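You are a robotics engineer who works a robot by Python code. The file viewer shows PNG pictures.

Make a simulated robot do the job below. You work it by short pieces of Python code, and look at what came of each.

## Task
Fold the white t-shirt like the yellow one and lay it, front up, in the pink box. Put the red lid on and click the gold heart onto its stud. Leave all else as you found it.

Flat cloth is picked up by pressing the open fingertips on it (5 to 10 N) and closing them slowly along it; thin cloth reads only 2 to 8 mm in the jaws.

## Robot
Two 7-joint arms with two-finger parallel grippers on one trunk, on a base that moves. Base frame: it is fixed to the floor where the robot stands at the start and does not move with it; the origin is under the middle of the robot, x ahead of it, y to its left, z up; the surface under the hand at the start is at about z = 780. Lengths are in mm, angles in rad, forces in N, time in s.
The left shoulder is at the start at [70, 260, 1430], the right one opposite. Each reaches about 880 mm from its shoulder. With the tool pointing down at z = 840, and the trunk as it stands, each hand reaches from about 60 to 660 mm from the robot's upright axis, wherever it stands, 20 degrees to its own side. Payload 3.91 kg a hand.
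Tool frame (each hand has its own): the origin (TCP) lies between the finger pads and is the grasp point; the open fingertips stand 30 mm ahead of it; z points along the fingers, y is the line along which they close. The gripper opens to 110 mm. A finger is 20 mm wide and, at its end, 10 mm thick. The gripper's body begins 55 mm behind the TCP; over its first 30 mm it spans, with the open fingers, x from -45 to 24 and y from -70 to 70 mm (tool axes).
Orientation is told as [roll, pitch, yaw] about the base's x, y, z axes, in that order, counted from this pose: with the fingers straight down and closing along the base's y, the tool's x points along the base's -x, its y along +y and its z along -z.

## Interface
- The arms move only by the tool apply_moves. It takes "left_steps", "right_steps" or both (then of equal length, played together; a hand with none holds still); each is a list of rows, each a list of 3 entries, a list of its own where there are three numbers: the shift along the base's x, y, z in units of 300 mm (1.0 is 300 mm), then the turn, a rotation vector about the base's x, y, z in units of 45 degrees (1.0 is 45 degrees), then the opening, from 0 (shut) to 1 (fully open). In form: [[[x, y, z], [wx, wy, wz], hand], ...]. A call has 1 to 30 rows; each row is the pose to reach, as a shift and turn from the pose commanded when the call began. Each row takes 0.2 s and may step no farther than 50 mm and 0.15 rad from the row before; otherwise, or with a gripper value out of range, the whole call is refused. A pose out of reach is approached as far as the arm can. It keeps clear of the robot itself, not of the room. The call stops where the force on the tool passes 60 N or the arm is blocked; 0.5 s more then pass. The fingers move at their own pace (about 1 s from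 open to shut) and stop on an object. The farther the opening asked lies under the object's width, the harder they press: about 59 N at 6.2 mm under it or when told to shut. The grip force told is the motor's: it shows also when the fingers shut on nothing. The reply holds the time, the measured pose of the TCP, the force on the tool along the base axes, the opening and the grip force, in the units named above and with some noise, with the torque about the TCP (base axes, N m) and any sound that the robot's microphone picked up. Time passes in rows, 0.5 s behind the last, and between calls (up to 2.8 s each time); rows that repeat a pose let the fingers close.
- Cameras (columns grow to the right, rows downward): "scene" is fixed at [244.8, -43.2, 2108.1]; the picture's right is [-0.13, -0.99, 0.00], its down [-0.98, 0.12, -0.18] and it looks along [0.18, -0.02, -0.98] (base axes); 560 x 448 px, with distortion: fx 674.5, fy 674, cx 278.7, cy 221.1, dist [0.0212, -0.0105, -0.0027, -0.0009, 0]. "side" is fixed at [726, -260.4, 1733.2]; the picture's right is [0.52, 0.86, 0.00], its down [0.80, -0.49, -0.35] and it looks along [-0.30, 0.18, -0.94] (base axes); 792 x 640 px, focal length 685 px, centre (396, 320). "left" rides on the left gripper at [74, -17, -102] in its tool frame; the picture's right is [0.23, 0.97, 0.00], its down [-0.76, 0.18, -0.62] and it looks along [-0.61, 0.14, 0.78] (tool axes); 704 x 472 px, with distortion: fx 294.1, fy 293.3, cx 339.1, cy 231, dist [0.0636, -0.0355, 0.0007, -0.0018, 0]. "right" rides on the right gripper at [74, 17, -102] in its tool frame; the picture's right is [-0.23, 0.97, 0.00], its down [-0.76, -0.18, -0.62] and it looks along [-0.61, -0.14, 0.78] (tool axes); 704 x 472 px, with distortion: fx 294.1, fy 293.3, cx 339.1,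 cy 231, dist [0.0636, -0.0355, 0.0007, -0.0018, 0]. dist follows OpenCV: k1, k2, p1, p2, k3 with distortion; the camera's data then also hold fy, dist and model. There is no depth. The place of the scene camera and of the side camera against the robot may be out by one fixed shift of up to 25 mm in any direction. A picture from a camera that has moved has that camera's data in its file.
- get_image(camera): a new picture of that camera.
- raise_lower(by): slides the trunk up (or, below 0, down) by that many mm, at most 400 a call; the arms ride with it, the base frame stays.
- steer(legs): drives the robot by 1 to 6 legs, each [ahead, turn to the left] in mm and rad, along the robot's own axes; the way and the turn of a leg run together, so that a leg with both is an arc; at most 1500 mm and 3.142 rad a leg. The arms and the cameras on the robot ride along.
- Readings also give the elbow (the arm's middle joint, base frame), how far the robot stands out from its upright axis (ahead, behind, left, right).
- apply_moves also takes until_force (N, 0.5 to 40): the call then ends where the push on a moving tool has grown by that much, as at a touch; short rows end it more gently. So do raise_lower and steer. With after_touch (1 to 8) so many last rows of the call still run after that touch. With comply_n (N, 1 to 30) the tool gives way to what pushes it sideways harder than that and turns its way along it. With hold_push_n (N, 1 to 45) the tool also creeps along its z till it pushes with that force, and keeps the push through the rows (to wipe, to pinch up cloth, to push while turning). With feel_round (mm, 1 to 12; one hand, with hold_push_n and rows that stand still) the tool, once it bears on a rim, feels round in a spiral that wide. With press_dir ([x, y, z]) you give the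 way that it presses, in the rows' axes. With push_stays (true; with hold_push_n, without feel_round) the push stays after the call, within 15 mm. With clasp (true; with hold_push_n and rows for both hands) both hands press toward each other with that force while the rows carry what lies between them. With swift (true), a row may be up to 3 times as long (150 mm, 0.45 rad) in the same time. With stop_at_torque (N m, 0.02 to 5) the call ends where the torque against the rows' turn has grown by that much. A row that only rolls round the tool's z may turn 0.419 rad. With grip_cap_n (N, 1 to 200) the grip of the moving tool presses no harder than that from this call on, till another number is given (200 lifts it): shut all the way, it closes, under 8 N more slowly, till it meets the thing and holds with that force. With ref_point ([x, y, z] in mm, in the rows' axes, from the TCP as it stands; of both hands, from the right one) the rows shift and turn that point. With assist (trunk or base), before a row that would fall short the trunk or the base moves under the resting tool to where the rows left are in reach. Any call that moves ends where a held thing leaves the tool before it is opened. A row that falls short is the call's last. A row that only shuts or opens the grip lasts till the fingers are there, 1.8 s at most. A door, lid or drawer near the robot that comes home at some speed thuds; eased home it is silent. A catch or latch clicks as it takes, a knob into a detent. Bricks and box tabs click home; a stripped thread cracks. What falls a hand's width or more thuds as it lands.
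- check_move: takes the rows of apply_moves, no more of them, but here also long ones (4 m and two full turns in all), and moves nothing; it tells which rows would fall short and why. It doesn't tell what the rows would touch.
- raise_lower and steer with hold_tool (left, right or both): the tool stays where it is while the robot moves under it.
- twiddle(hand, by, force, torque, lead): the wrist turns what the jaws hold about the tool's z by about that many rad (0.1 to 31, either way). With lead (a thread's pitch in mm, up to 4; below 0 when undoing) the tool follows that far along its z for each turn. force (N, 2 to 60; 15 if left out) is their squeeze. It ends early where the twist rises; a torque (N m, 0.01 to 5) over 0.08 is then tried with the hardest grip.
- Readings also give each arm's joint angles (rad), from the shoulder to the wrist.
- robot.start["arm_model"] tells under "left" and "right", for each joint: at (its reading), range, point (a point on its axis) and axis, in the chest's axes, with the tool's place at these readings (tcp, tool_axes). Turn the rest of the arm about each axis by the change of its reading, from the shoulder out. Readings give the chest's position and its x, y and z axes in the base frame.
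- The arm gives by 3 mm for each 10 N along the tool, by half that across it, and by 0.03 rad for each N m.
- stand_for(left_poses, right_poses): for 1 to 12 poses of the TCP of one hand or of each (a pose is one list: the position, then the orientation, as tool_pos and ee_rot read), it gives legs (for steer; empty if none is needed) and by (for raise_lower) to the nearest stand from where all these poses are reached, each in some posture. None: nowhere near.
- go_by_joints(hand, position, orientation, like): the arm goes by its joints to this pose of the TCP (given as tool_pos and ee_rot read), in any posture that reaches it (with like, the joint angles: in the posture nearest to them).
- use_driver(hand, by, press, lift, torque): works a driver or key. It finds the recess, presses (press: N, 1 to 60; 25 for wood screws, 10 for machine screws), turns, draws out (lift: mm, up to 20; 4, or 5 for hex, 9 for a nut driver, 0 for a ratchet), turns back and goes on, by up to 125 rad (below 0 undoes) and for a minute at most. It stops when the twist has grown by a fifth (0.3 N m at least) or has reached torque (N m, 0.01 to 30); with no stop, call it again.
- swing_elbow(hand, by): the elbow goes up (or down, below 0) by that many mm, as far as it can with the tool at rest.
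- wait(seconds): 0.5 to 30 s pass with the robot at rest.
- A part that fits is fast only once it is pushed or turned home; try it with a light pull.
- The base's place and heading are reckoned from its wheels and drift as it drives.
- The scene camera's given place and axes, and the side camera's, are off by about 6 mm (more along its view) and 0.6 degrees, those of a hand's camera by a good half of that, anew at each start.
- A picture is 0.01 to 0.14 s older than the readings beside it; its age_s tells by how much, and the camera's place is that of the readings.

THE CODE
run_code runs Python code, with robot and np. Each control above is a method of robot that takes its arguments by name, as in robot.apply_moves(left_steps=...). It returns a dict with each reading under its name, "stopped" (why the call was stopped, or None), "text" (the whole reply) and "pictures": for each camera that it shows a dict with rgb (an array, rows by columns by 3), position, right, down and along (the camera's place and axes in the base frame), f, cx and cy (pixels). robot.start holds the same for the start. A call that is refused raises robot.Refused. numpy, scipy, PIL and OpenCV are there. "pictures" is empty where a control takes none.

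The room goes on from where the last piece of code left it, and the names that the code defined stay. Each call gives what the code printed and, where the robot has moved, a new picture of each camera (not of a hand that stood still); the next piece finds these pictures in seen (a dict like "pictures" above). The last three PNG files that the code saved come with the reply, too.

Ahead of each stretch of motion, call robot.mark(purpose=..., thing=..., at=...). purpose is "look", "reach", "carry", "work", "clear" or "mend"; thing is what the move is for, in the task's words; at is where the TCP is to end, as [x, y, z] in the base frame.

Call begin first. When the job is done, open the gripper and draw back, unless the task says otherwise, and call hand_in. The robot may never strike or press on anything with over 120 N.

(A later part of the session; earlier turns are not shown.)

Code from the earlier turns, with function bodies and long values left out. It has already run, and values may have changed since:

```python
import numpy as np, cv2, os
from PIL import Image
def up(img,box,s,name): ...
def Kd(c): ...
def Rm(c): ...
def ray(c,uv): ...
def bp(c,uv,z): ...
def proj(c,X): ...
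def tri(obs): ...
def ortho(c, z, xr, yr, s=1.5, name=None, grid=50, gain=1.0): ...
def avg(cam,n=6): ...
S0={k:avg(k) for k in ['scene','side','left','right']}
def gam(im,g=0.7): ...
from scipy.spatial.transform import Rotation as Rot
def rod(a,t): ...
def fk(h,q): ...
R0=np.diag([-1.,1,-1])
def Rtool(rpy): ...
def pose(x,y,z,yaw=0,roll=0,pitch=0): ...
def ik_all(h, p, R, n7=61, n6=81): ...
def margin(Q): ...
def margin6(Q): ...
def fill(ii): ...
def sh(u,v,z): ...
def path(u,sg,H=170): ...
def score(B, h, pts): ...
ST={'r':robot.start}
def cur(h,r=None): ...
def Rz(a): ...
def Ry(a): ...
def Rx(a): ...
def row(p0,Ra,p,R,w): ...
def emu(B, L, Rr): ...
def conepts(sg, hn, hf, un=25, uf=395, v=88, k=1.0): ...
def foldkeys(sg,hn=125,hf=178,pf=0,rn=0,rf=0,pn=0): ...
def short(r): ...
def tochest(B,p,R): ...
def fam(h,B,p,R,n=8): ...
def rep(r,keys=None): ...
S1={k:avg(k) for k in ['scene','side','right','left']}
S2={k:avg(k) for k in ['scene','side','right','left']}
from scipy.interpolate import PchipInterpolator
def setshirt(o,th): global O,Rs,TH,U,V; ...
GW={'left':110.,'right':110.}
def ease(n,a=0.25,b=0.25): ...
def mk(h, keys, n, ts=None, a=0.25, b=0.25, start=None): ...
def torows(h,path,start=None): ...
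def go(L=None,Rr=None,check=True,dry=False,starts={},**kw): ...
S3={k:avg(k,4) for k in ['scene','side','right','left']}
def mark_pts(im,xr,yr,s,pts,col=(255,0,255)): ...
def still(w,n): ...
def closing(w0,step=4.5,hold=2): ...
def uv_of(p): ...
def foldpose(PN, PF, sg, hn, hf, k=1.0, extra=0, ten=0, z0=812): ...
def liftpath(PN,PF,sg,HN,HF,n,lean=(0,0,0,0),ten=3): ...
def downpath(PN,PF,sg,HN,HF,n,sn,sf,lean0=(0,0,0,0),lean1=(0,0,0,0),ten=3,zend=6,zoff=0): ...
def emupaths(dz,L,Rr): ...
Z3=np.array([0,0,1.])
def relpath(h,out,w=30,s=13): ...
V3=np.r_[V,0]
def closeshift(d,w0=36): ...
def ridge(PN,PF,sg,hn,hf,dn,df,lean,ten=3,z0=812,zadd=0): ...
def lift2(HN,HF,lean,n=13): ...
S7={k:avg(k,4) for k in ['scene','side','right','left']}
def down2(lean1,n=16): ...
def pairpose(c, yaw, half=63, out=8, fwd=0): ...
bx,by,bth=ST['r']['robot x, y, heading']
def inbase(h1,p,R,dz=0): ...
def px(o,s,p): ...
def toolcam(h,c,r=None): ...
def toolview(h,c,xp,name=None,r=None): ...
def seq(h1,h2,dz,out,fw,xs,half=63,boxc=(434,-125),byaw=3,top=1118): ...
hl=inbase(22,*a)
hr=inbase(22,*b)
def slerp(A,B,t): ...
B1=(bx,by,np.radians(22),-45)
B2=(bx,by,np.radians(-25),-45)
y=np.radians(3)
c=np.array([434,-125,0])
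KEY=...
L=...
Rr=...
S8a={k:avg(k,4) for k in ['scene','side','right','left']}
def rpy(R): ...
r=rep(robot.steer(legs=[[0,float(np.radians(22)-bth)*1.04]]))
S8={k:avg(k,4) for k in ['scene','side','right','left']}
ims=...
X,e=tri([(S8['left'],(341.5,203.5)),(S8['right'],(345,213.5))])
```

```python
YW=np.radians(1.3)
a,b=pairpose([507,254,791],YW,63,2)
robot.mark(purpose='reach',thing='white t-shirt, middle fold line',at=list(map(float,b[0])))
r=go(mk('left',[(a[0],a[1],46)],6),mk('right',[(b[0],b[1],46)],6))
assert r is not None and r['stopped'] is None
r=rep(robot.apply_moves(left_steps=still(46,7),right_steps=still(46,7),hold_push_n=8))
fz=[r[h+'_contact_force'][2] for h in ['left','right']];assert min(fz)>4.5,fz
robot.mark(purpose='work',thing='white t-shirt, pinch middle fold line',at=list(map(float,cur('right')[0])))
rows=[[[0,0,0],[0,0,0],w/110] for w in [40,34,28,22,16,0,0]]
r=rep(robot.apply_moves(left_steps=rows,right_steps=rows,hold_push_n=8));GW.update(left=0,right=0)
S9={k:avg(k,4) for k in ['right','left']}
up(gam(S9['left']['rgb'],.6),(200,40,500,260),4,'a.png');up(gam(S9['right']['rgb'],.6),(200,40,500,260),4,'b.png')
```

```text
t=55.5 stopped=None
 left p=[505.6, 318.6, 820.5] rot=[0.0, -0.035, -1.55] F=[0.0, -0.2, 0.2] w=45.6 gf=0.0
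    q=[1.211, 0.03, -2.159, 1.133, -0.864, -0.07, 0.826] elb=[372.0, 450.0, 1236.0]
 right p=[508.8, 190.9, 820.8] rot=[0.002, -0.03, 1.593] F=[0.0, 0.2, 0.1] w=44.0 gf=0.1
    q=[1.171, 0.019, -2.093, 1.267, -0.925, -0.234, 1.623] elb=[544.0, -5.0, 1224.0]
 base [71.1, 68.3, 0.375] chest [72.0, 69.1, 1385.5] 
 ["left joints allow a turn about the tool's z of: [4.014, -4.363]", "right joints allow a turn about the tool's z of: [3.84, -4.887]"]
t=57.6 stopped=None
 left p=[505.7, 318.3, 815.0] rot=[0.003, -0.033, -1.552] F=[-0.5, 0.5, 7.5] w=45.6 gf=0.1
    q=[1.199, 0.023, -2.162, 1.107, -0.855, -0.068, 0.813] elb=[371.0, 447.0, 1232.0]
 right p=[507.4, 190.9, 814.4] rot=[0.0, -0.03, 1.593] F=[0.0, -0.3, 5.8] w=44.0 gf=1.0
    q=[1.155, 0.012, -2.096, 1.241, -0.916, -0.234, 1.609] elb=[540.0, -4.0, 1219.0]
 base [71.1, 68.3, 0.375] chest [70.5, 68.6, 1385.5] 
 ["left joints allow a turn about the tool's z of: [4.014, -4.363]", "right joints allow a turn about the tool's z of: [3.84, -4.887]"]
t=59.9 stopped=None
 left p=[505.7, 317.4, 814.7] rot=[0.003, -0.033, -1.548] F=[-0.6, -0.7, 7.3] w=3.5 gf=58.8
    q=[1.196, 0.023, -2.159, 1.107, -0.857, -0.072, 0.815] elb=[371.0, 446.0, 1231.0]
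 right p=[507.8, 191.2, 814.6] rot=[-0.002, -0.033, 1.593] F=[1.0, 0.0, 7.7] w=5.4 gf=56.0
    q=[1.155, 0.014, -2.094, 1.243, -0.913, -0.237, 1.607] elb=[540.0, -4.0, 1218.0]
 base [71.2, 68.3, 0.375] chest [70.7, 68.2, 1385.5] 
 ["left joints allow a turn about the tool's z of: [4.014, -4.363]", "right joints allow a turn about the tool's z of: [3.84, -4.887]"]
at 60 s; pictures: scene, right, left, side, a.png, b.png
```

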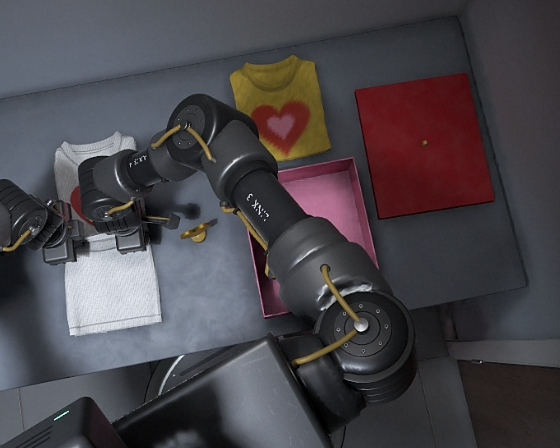

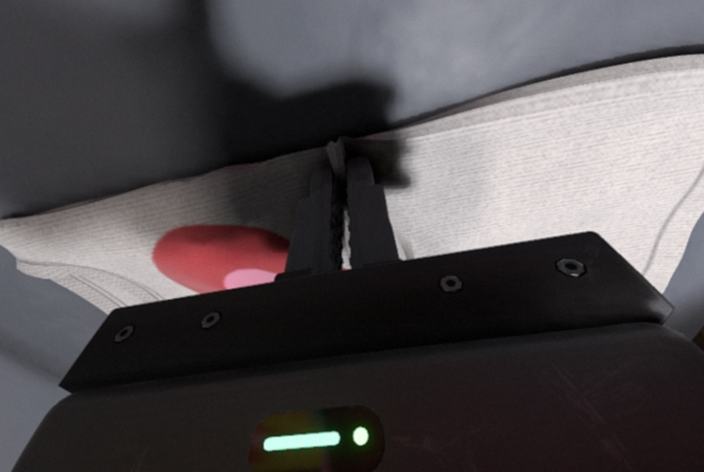

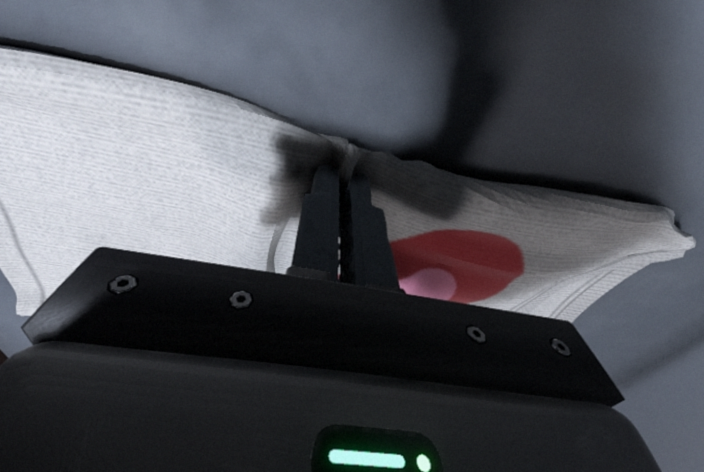

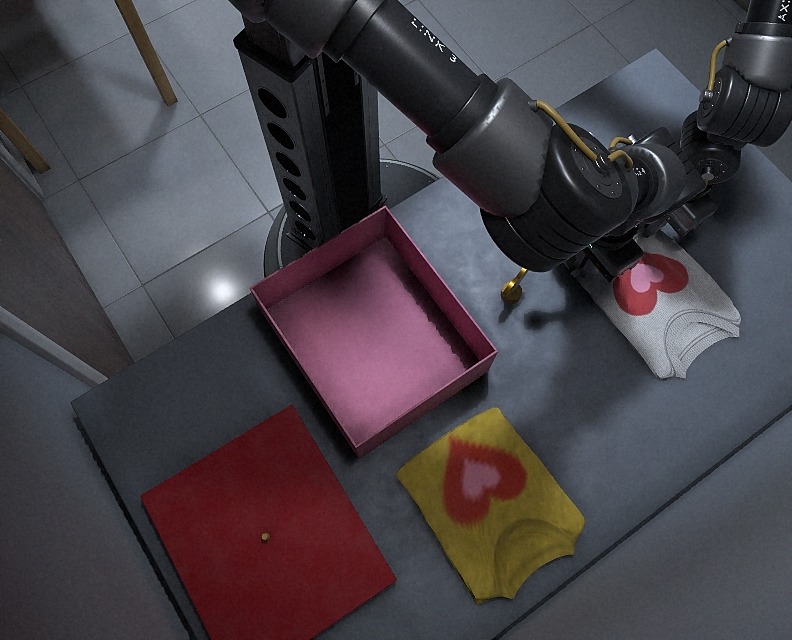

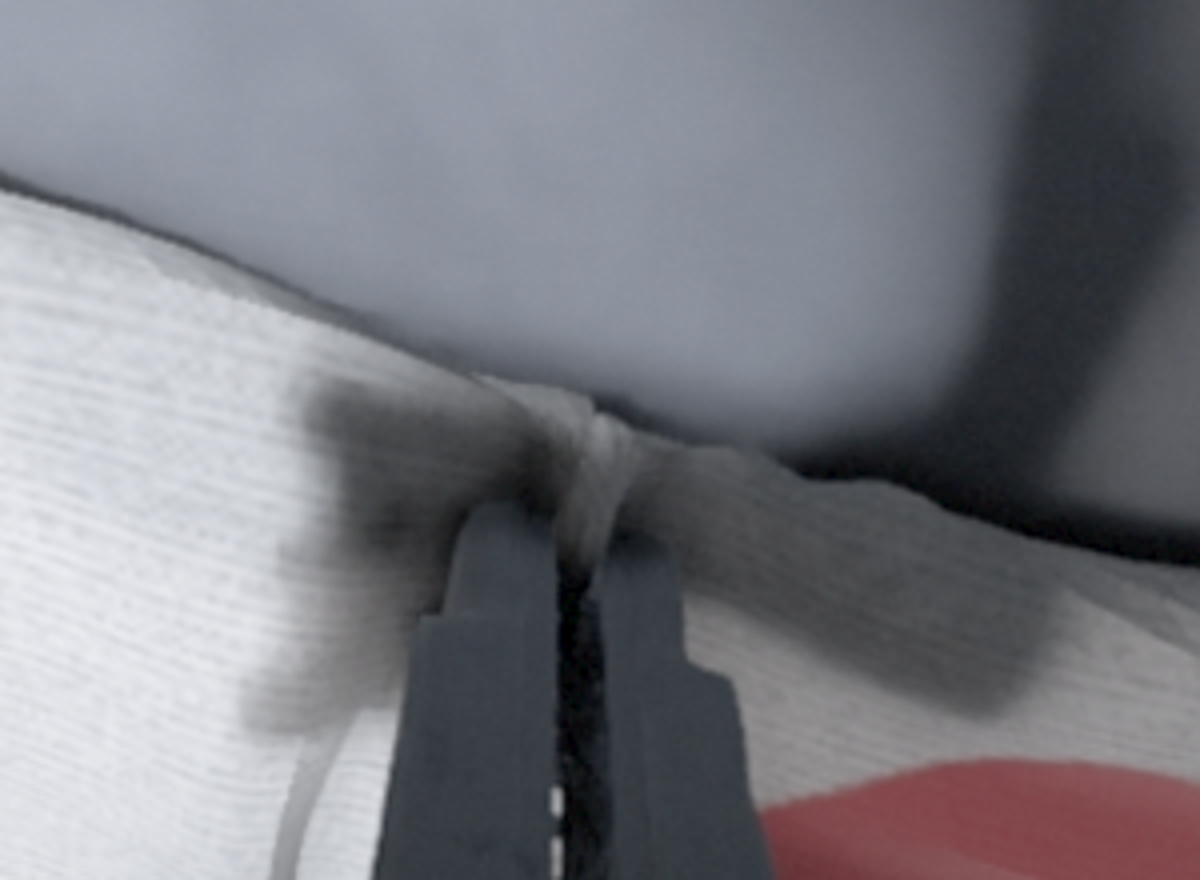

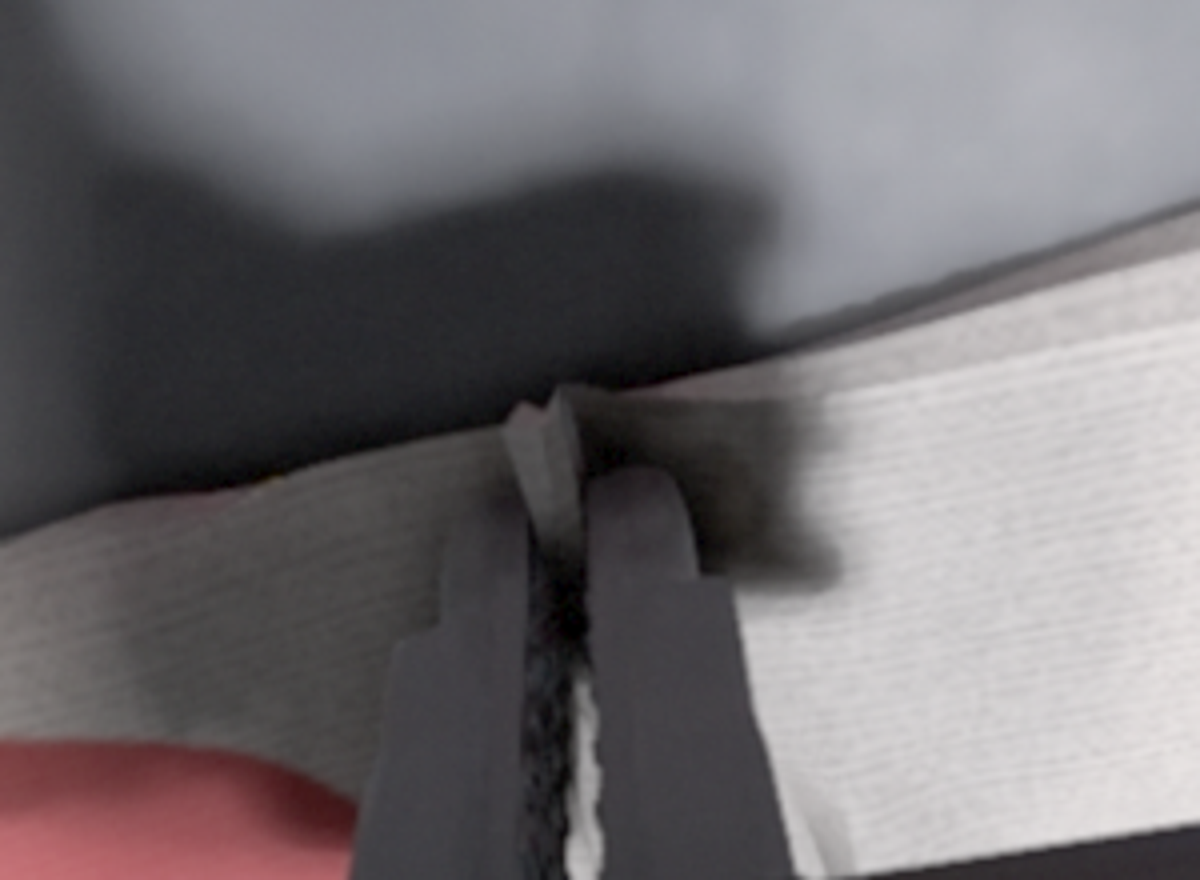

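```python
def pairpath(keys,n,a=.25,b=.25,w=0,ts=None):
    # keys: rows of (x,y,z,yaw,half,out,fwd); the first is the present state
    K=np.array(keys,float)
    if ts is None:
        d=np.maximum(np.linalg.norm(np.diff(K[:,:3],axis=0),axis=1),200*np.abs(np.diff(K[:,3])));ts=np.r_[0,np.cumsum(d)/d.sum()]
    Q=PchipInterpolator(ts,K)(np.clip(ease(n,a,b),0,1));L=[];Rr=[]
    for q in Q:
        A,Bq=pairpose(q[:3],q[3],q[4],q[5],q[6]);L.append((*A,w));Rr.append((*Bq,w))
    return L,Rr
def pairnow():
    t=[cur(h)[0]+30*cur(h)[1][:,2] for h in ['left','right']];c=(t[0]+t[1])/2;d=t[0]-t[1]
    return c,np.arctan2(-d[0],d[1]),np.linalg.norm(d)/2
c,yw,hf=pairnow();print(c,np.degrees(yw),hf)
L,Rr=pairpath([[*c,yw,hf,2,0],[c[0]+12,c[1],892,yw,hf+1,2,3]],9,a=.4,b=.25)
robot.mark(purpose='work',thing='white t-shirt, fold in half',at=[535.,191.,1150.])
r=go(L,Rr)
S10={k:avg(k,4) for k in ['right','left']}
up(gam(S10['left']['rgb'],.6),(140,0,560,260),3,'a.png');up(gam(S10['right']['rgb'],.6),(140,0,560,260),3,'b.png')
```

```text
[506.82527403 254.30169964 784.66643096] 0.9341423021541085 62.119069244484336
t=62.2 stopped=None
 left p=[516.0, 319.4, 918.7] rot=[0.045, -0.044, -1.555] F=[0.0, -0.9, -0.4] w=3.5 gf=59.1
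    q=[1.396, 0.12, -2.065, 1.435, -0.977, -0.119, 0.969] elb=[381.0, 489.0, 1306.0]
 right p=[519.1, 190.3, 919.1] rot=[-0.049, -0.033, 1.59] F=[0.3, 1.0, -0.3] w=5.1 gf=55.4
    q=[1.346, 0.084, -1.993, 1.557, -1.105, -0.274, 1.82] elb=[575.0, -18.0, 1289.0]
 base [71.1, 68.3, 0.375] chest [72.1, 69.4, 1386.2] 
 ["left joints allow a turn about the tool's z of: [4.189, -2.269]", "right joints allow a turn about the tool's z of: [1.222, -5.061]"]
at 62 s; pictures: scene, right, left, side, a.png, b.png
```

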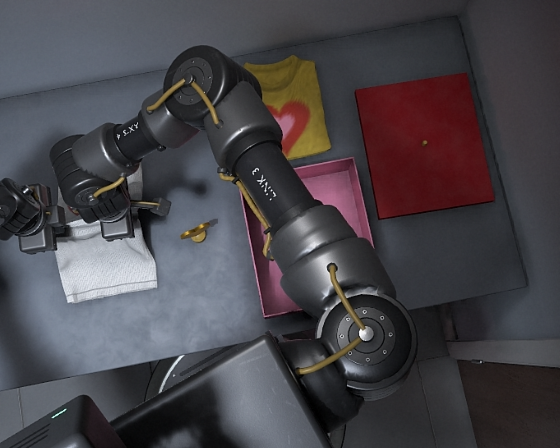

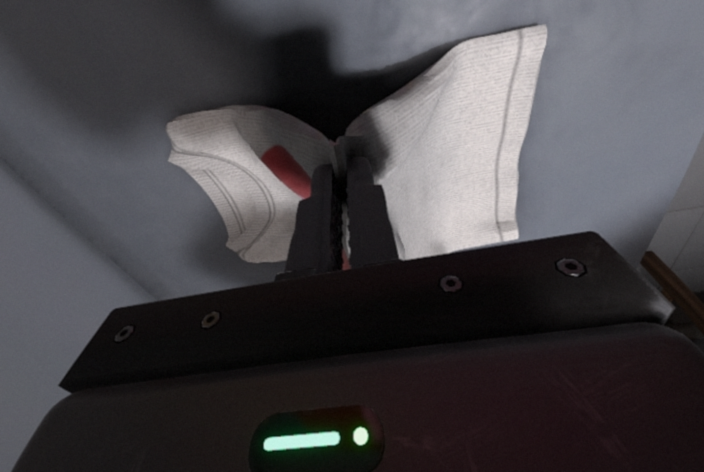

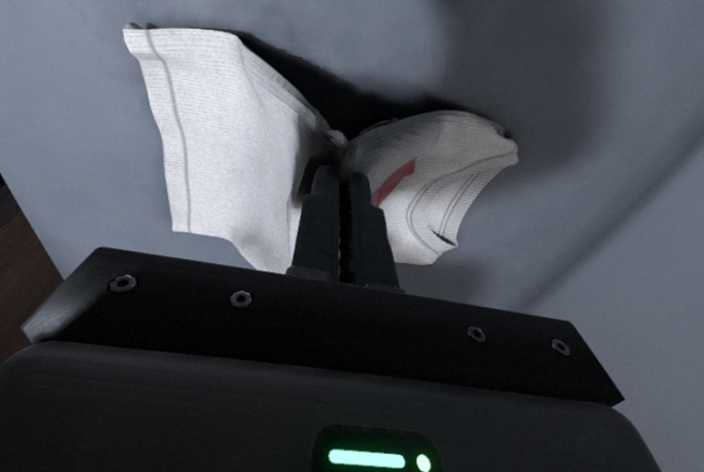

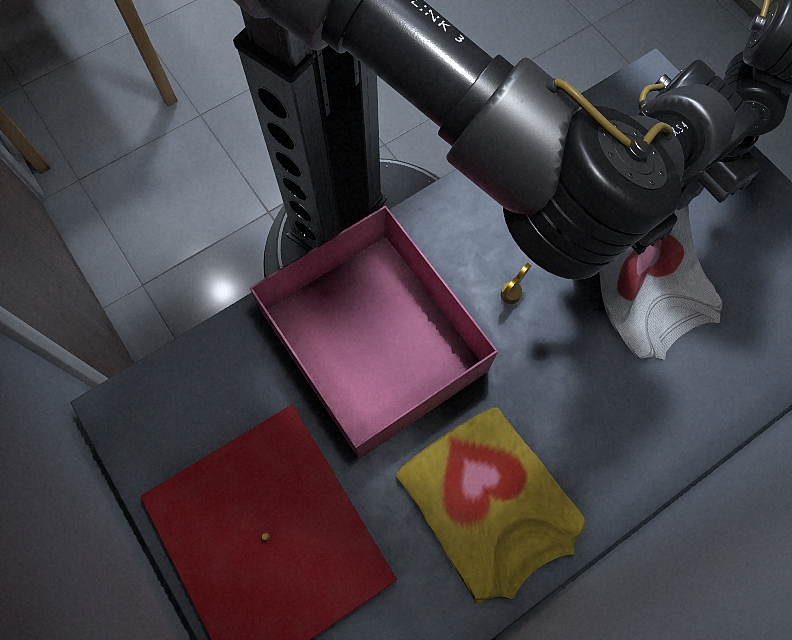

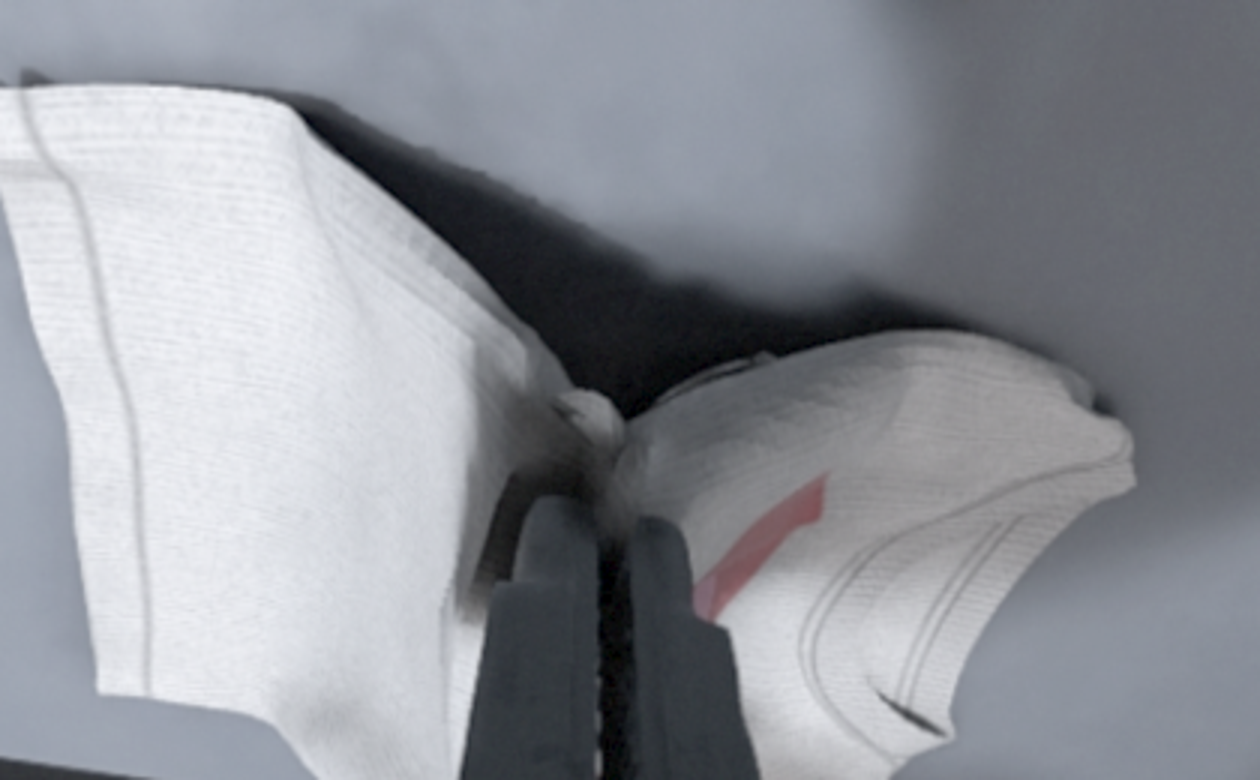

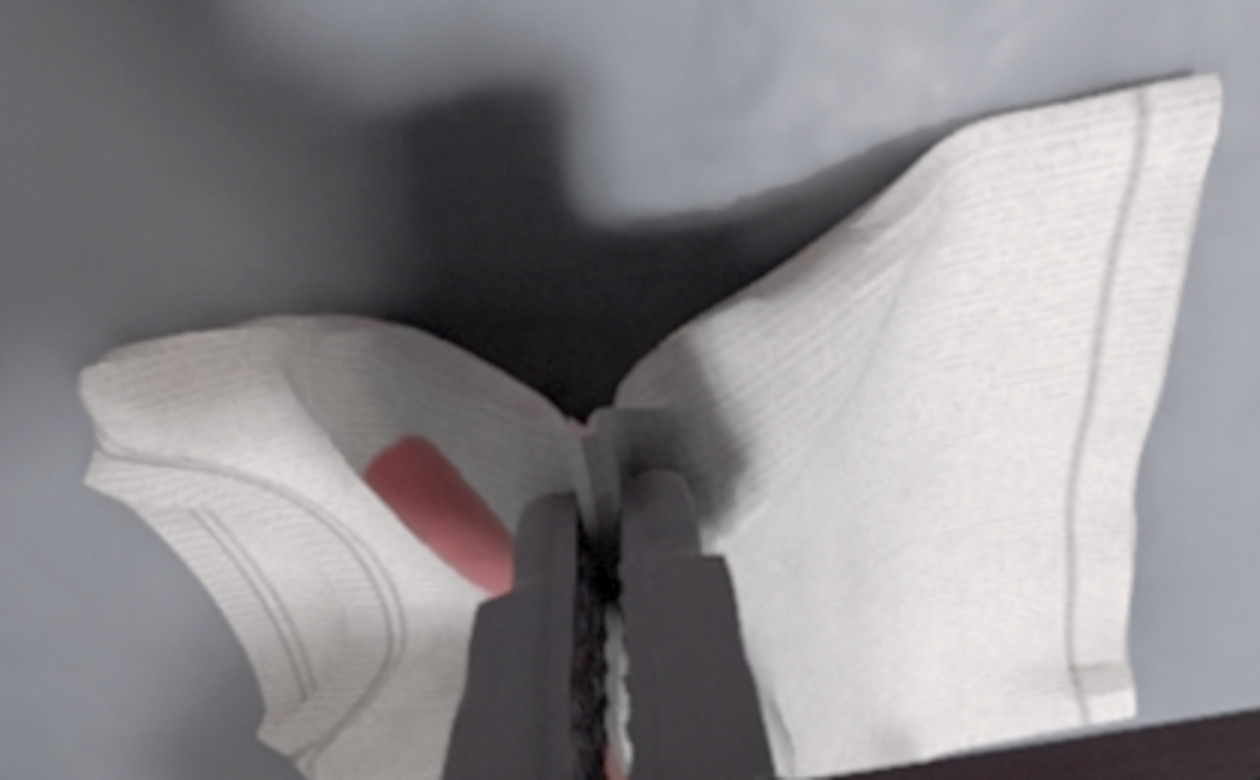

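```python
c,yw,hf=pairnow()
L,Rr=pairpath([[*c,yw,hf,2,3],[c[0]+8,c[1],1000,yw,hf,3,7],[c[0]+16,c[1],1112,yw,hf,4,12]],14,a=.25,b=.3)
r=go(L,Rr)
S11={k:avg(k,4) for k in ['right','left','side','scene']}
up(gam(S11['left']['rgb'],.6),(200,0,500,260),4,'a.png');up(gam(S11['right']['rgb'],.6),(200,0,500,260),4,'b.png');up(gam(S11['side']['rgb'],.7),(550,120,792,400),4,'c.png')
```

```text
t=65.5 stopped=None
 left p=[527.4, 319.2, 1140.9] rot=[0.213, -0.061, -1.557] F=[0.2, -0.8, -0.3] w=3.5 gf=59.2
    q=[1.791, 0.257, -1.845, 1.861, -1.175, -0.04, 1.25] elb=[359.0, 532.0, 1459.0]
 right p=[530.9, 188.8, 1141.0] rot=[-0.208, -0.066, 1.607] F=[0.2, 1.1, -0.8] w=5.1 gf=55.1
    q=[1.904, 0.089, -1.958, 1.988, -1.187, -0.042, 2.21] elb=[571.0, -21.0, 1499.0]
 base [71.1, 68.3, 0.375] chest [72.4, 68.8, 1385.8] 
 ["left joints allow a turn about the tool's z of: [4.363, -1.745]", "right joints allow a turn about the tool's z of: [0.698, -5.236]"]
at 67 s; pictures: scene, right, left, side, a.png, b.png, c.png
```

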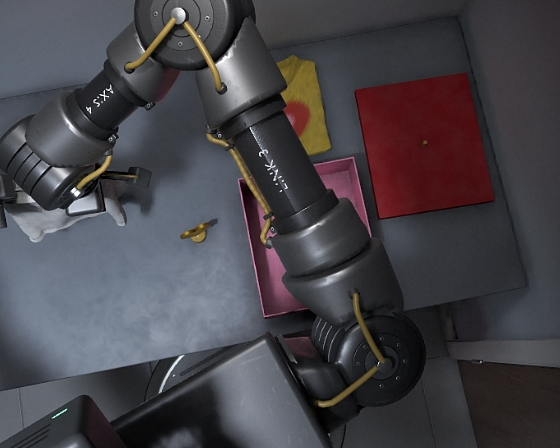

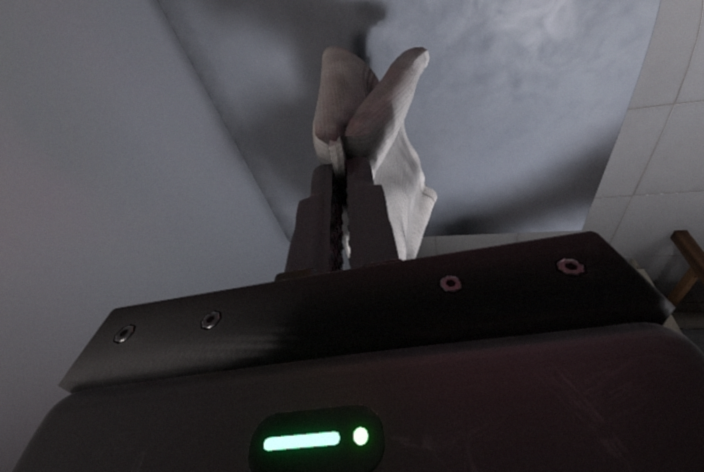

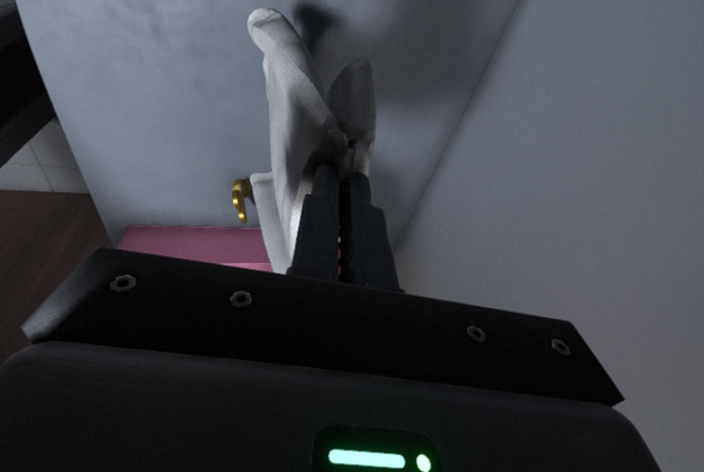

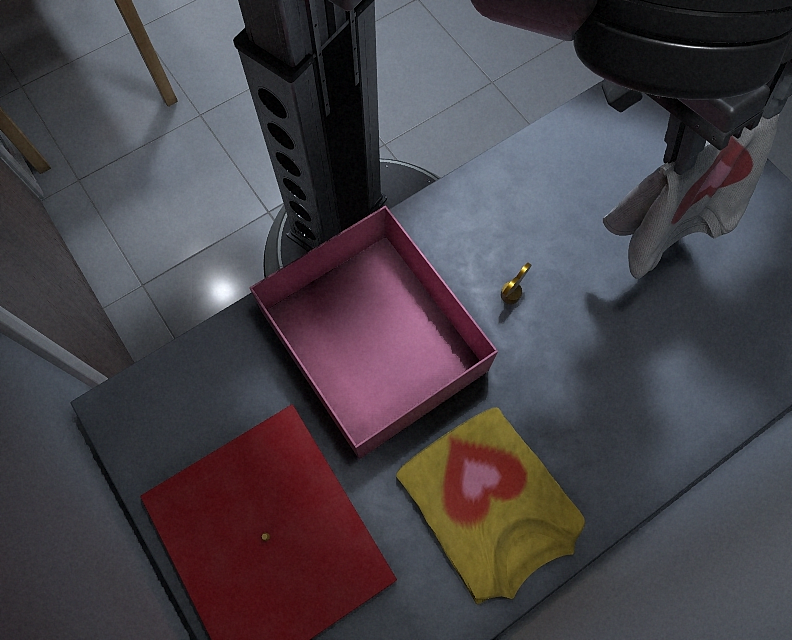

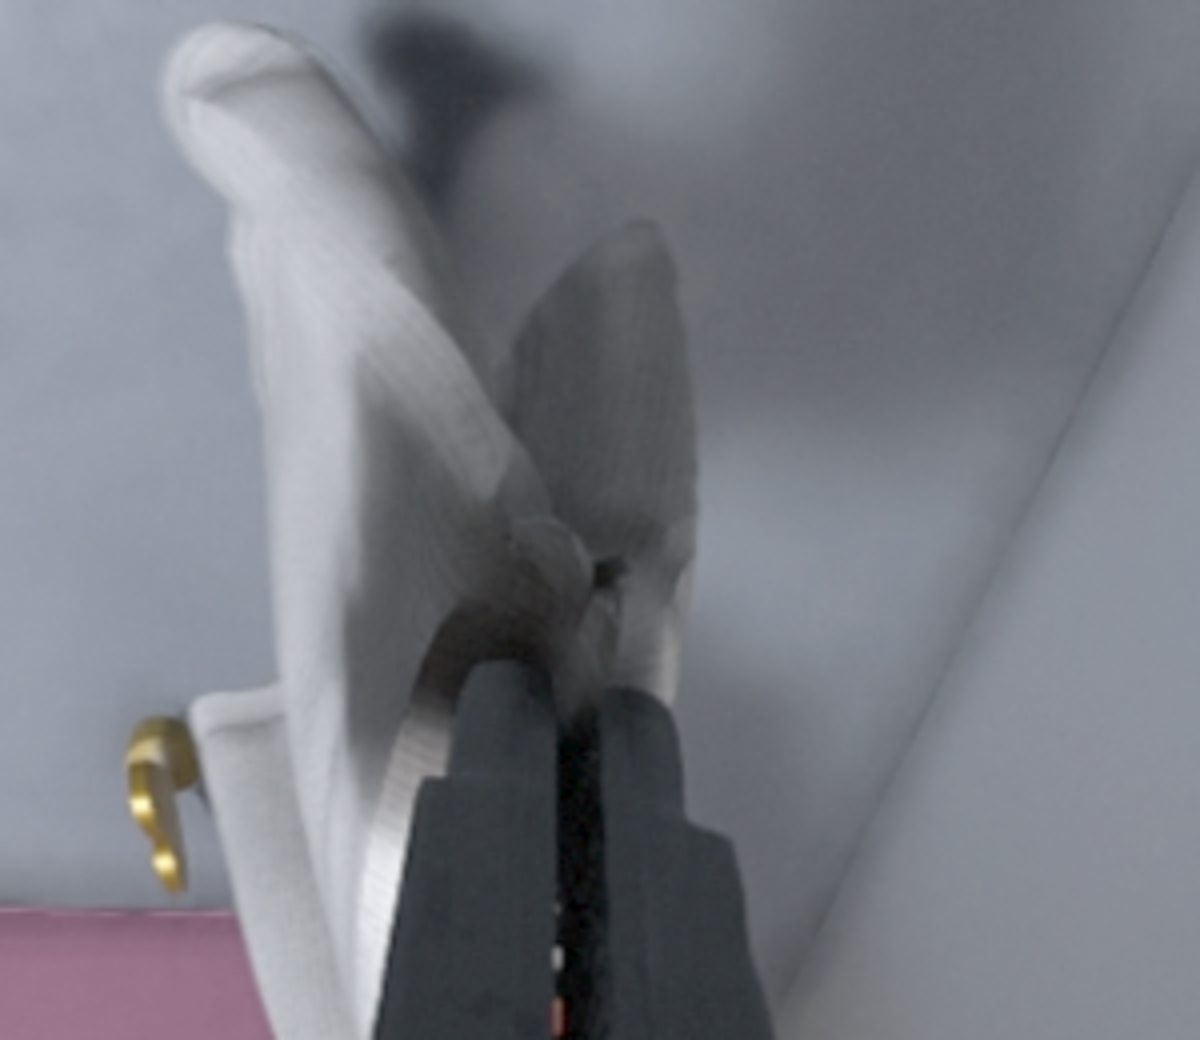

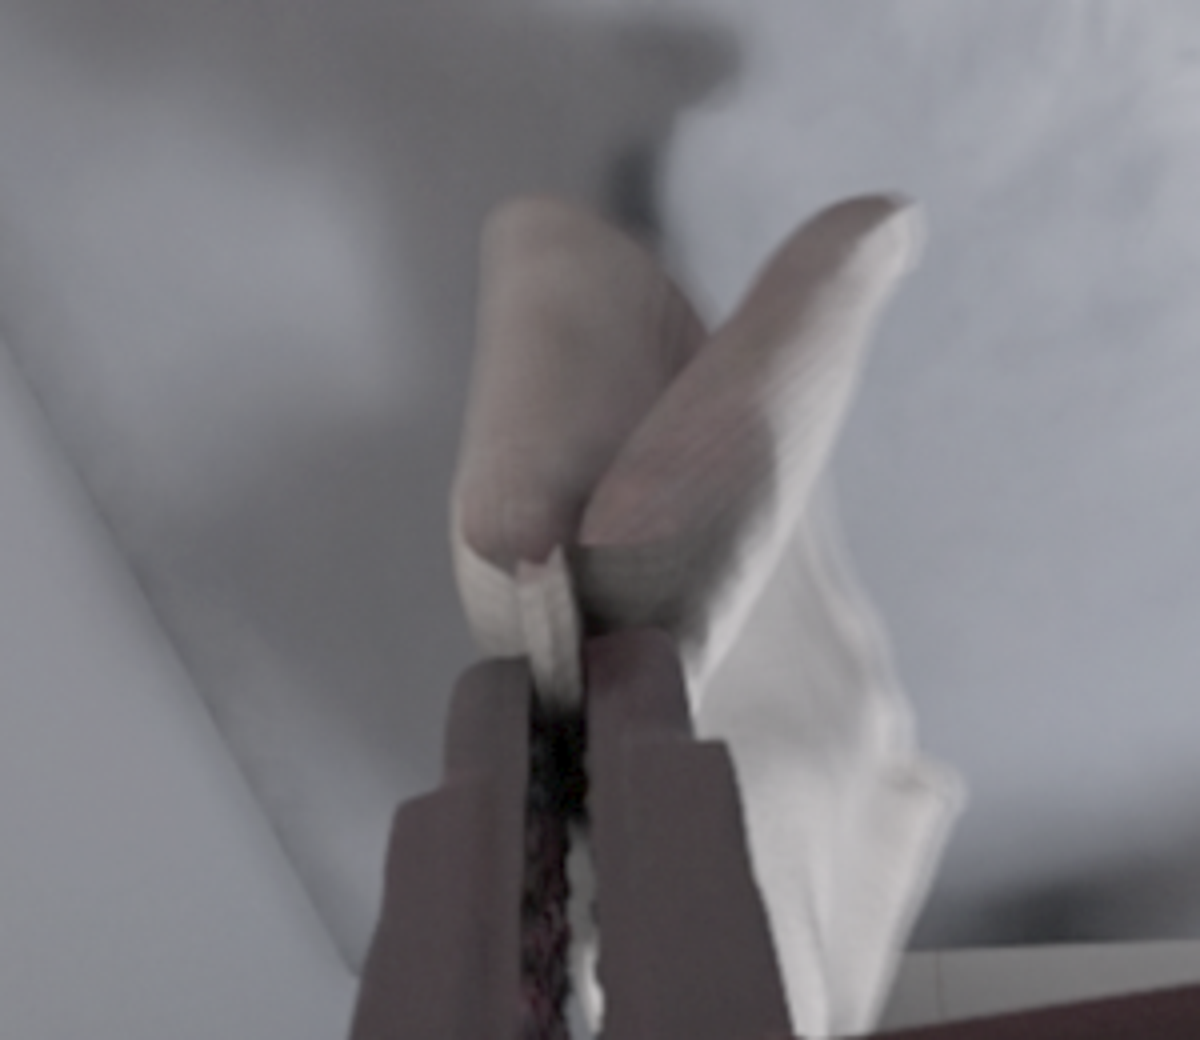

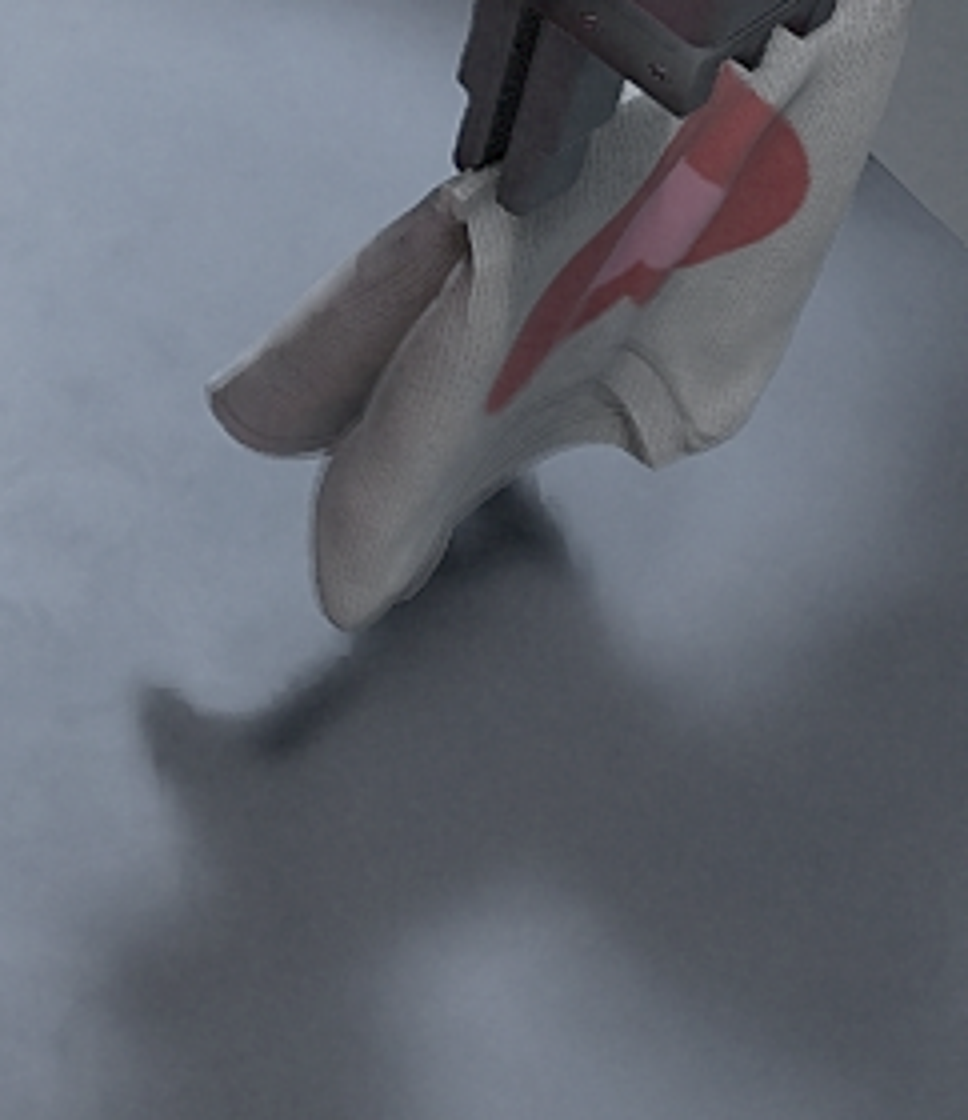

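```python
def fixcam(c,ref_fixed,ref_robot,dyaw):
    Q=Rz(np.radians(dyaw));d=dict(c)
    d['position']=Q@(np.array(c['position'])-np.r_[ref_fixed,0])+np.r_[ref_robot,0]
    for k in ['right','down','along']: d[k]=Q@np.array(c[k])
    return d
S12={k:avg(k,1) for k in ['right','left','side','scene']}
sdc=fixcam(S12['side'],(513,275),(520,253),-0.9);scc=fixcam(S12['scene'],(513,273),(520,253),-0.9)
for n,obs in [('hem R',[(S12['right'],(429,52)),(S12['left'],(250,176)),(sdc,(603,218))]),
              ('hem L',[(S12['left'],(246,22)),(S12['right'],(438,195))]),
              ('sh R',[(S12['right'],(335,49)),(sdc,(637,277))]),
              ('sh L',[(S12['left'],(362,57)),(sdc,(735,228))])]:
    X,e=tri(obs);print(n,X.round(),np.round(e,1))
print(pairnow())
up(gam(S12['scene']['rgb'],.7),(0,140,170,260),7,'a.png');up(gam(S12['left']['rgb'],.7),(200,0,500,260),4,'b.png')
```

```text
hem R [492. 189. 917.] [2.4 2.2 0.2]
hem L [481. 343. 927.] [2.7 2.7]
sh R [580. 177. 903.] [3.2 3.2]
sh L [595. 337. 906.] [0.9 0.9]
(array([ 535.39340988,  254.22950515, 1111.67151739]), np.float64(0.025718135965950312), np.float64(63.291562691427785))
at 67 s; pictures: a.png, b.png
```

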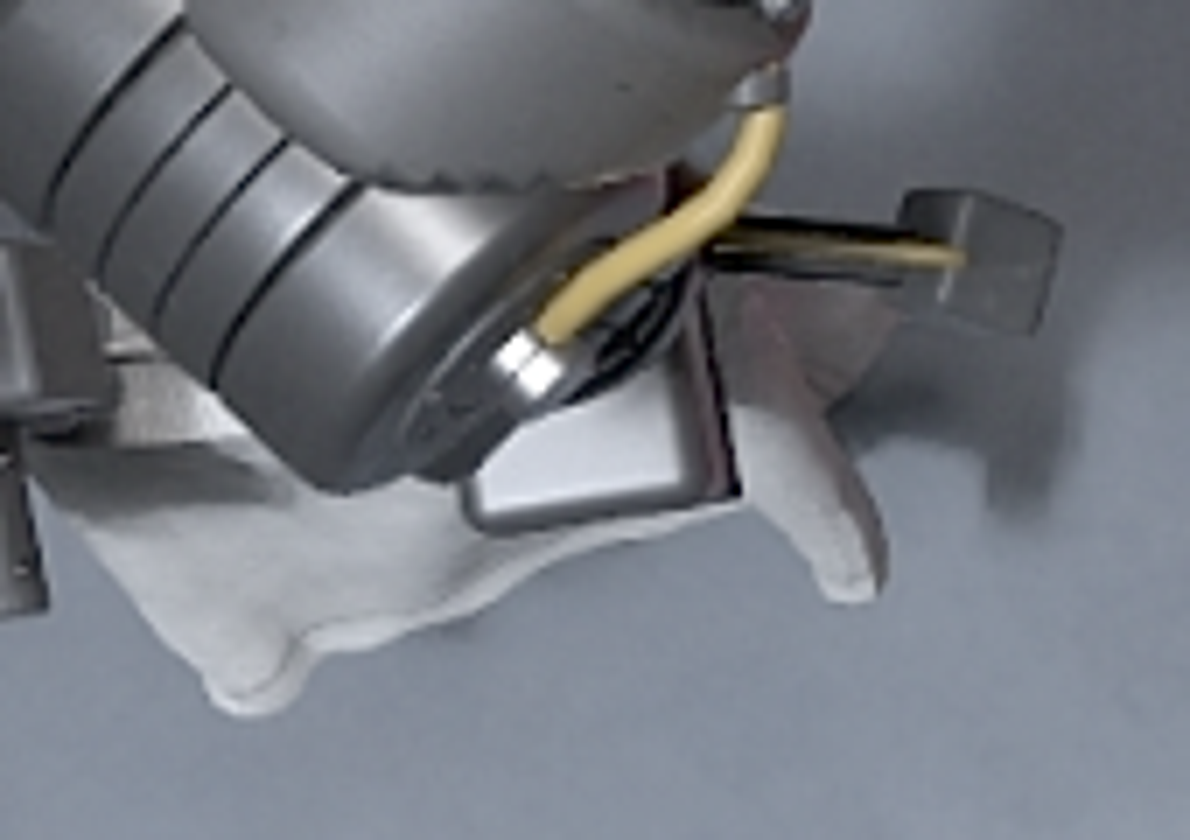

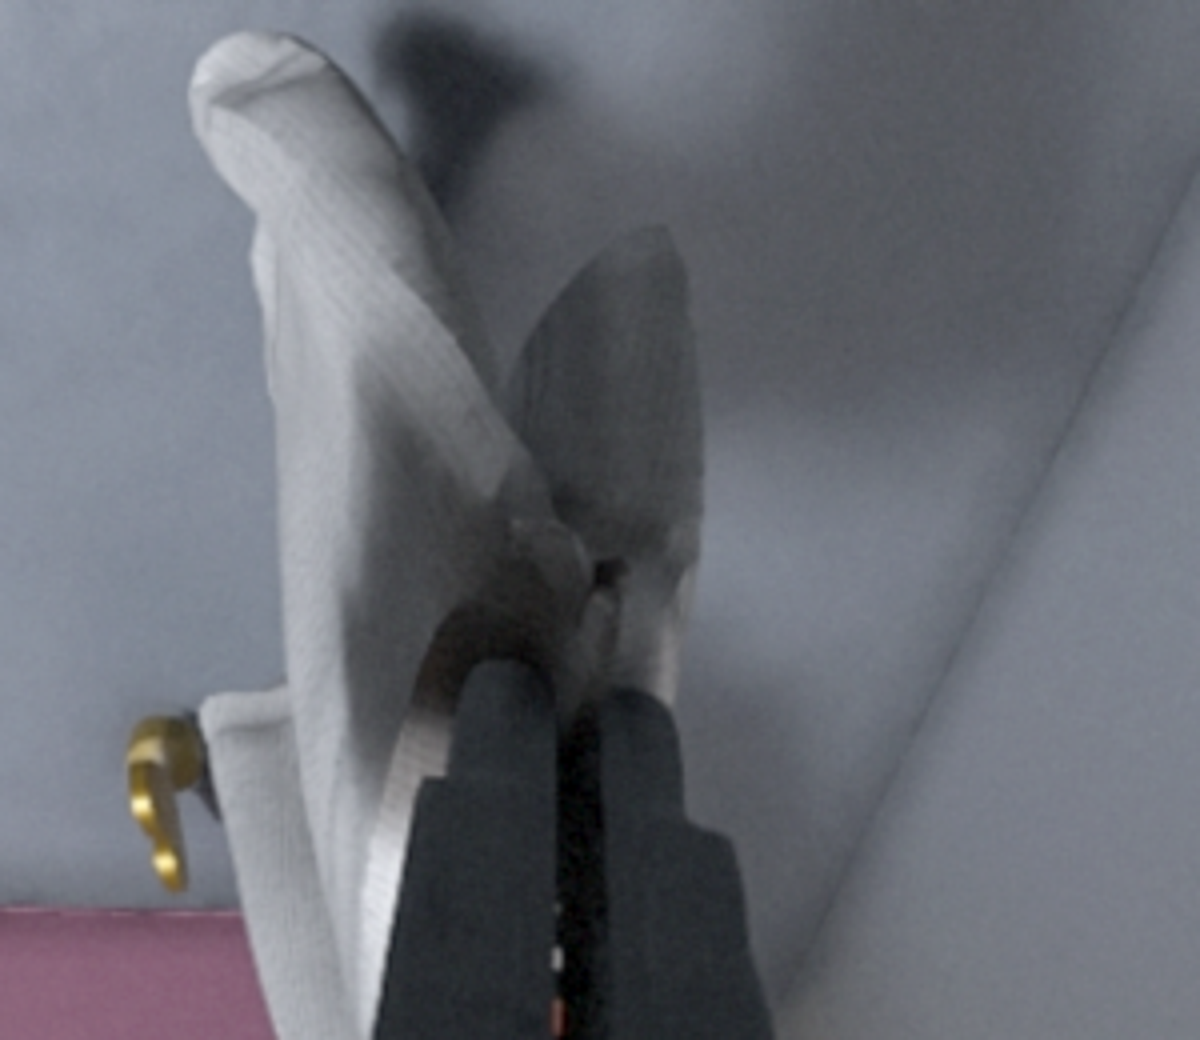

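```python
bx,by,bth=ST['r']['robot x, y, heading']
def boxkeys(bc,byaw,half):
    e=np.array([np.cos(byaw),np.sin(byaw)]);far=np.array(bc[:2])+131*e;K=[]
    for s,z,o,f in [(-68,1135,4,18),(-64,1052,4,20),(0,1040,4,24),(70,1000,3,27),(125,928,3,22),(165,858,2,12),(200,816,2,4),(224,804,2,0)]:
        p=far-s*e;K.append([p[0],p[1],z,byaw,half,o,f])
    return K
c,yw,hf=pairnow()
for h2 in [-20,-25,-30]:
    K=boxkeys((436,-128),np.radians(3.5),hf);W={'left':[],'right':[]}
    for q in K+[K[-1][:2]+[900]+K[-1][3:]]:
        a,b=pairpose(q[:3],*q[3:]);W['left'].append((*inbase(h2,*a),0));W['right'].append((*inbase(h2,*b),0))
    cm=robot.check_move(left_steps=torows('left',W['left']),right_steps=torows('right',W['right']));print(h2,short(cm))
```

```text
-20 every row is in reach
-25 every row is in reach
-30 every row is in reach
at 67 s; pictures: scene, side
```

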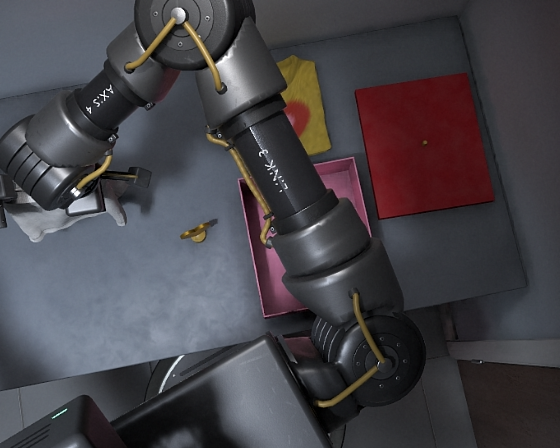

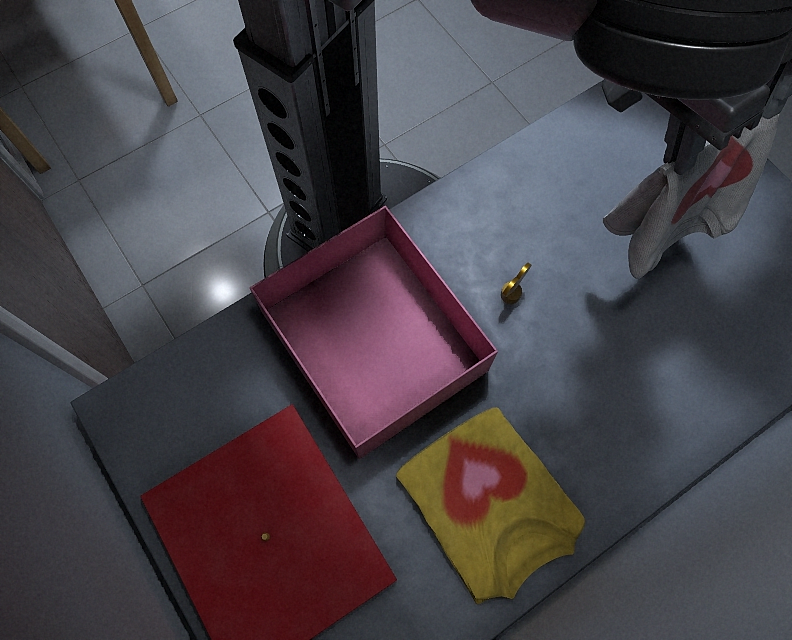

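```python
A=[S0,S1,S2]
def mean_cam(k): 
    c=dict(S1[k]);c['rgb']=np.mean([s[k]['rgb'].astype(float) for s in A],0).astype(np.uint8);return c
MS,MD=mean_cam('scene'),mean_cam('side')
def tile(items,name):
    ims=[np.array(Image.fromarray(gam(c['rgb'],g)[y:y+n,x:x+n]).resize((480,480),Image.BICUBIC)) for c,x,y,n,g in items]
    while len(ims)%3: ims.append(ims[0]*0)
    Image.fromarray(np.vstack([np.hstack(ims[i:i+3]) for i in range(0,len(ims),3)])).save(name)
tile([(MS,414,133,20,.7),(MD,255,527,20,.7),(S0['right'],128,261,20,.6),(S0['right'],485,45,120,.7),(S1['right'],25,40,120,.7),(S0['left'],0,80,80,.7)],'a.png')
tile([(MS,345,80,24,.6),(MS,455,62,24,.6),(MS,368,205,24,.6),(MS,482,190,24,.6),(MD,280,395,24,.6),(MD,130,485,24,.6),(MD,384,568,24,.6),(S3['right'],0,160,100,.6),(S7['right'],0,180,60,.6)],'b.png')
```

```text
at 67 s; pictures: a.png, b.png
```

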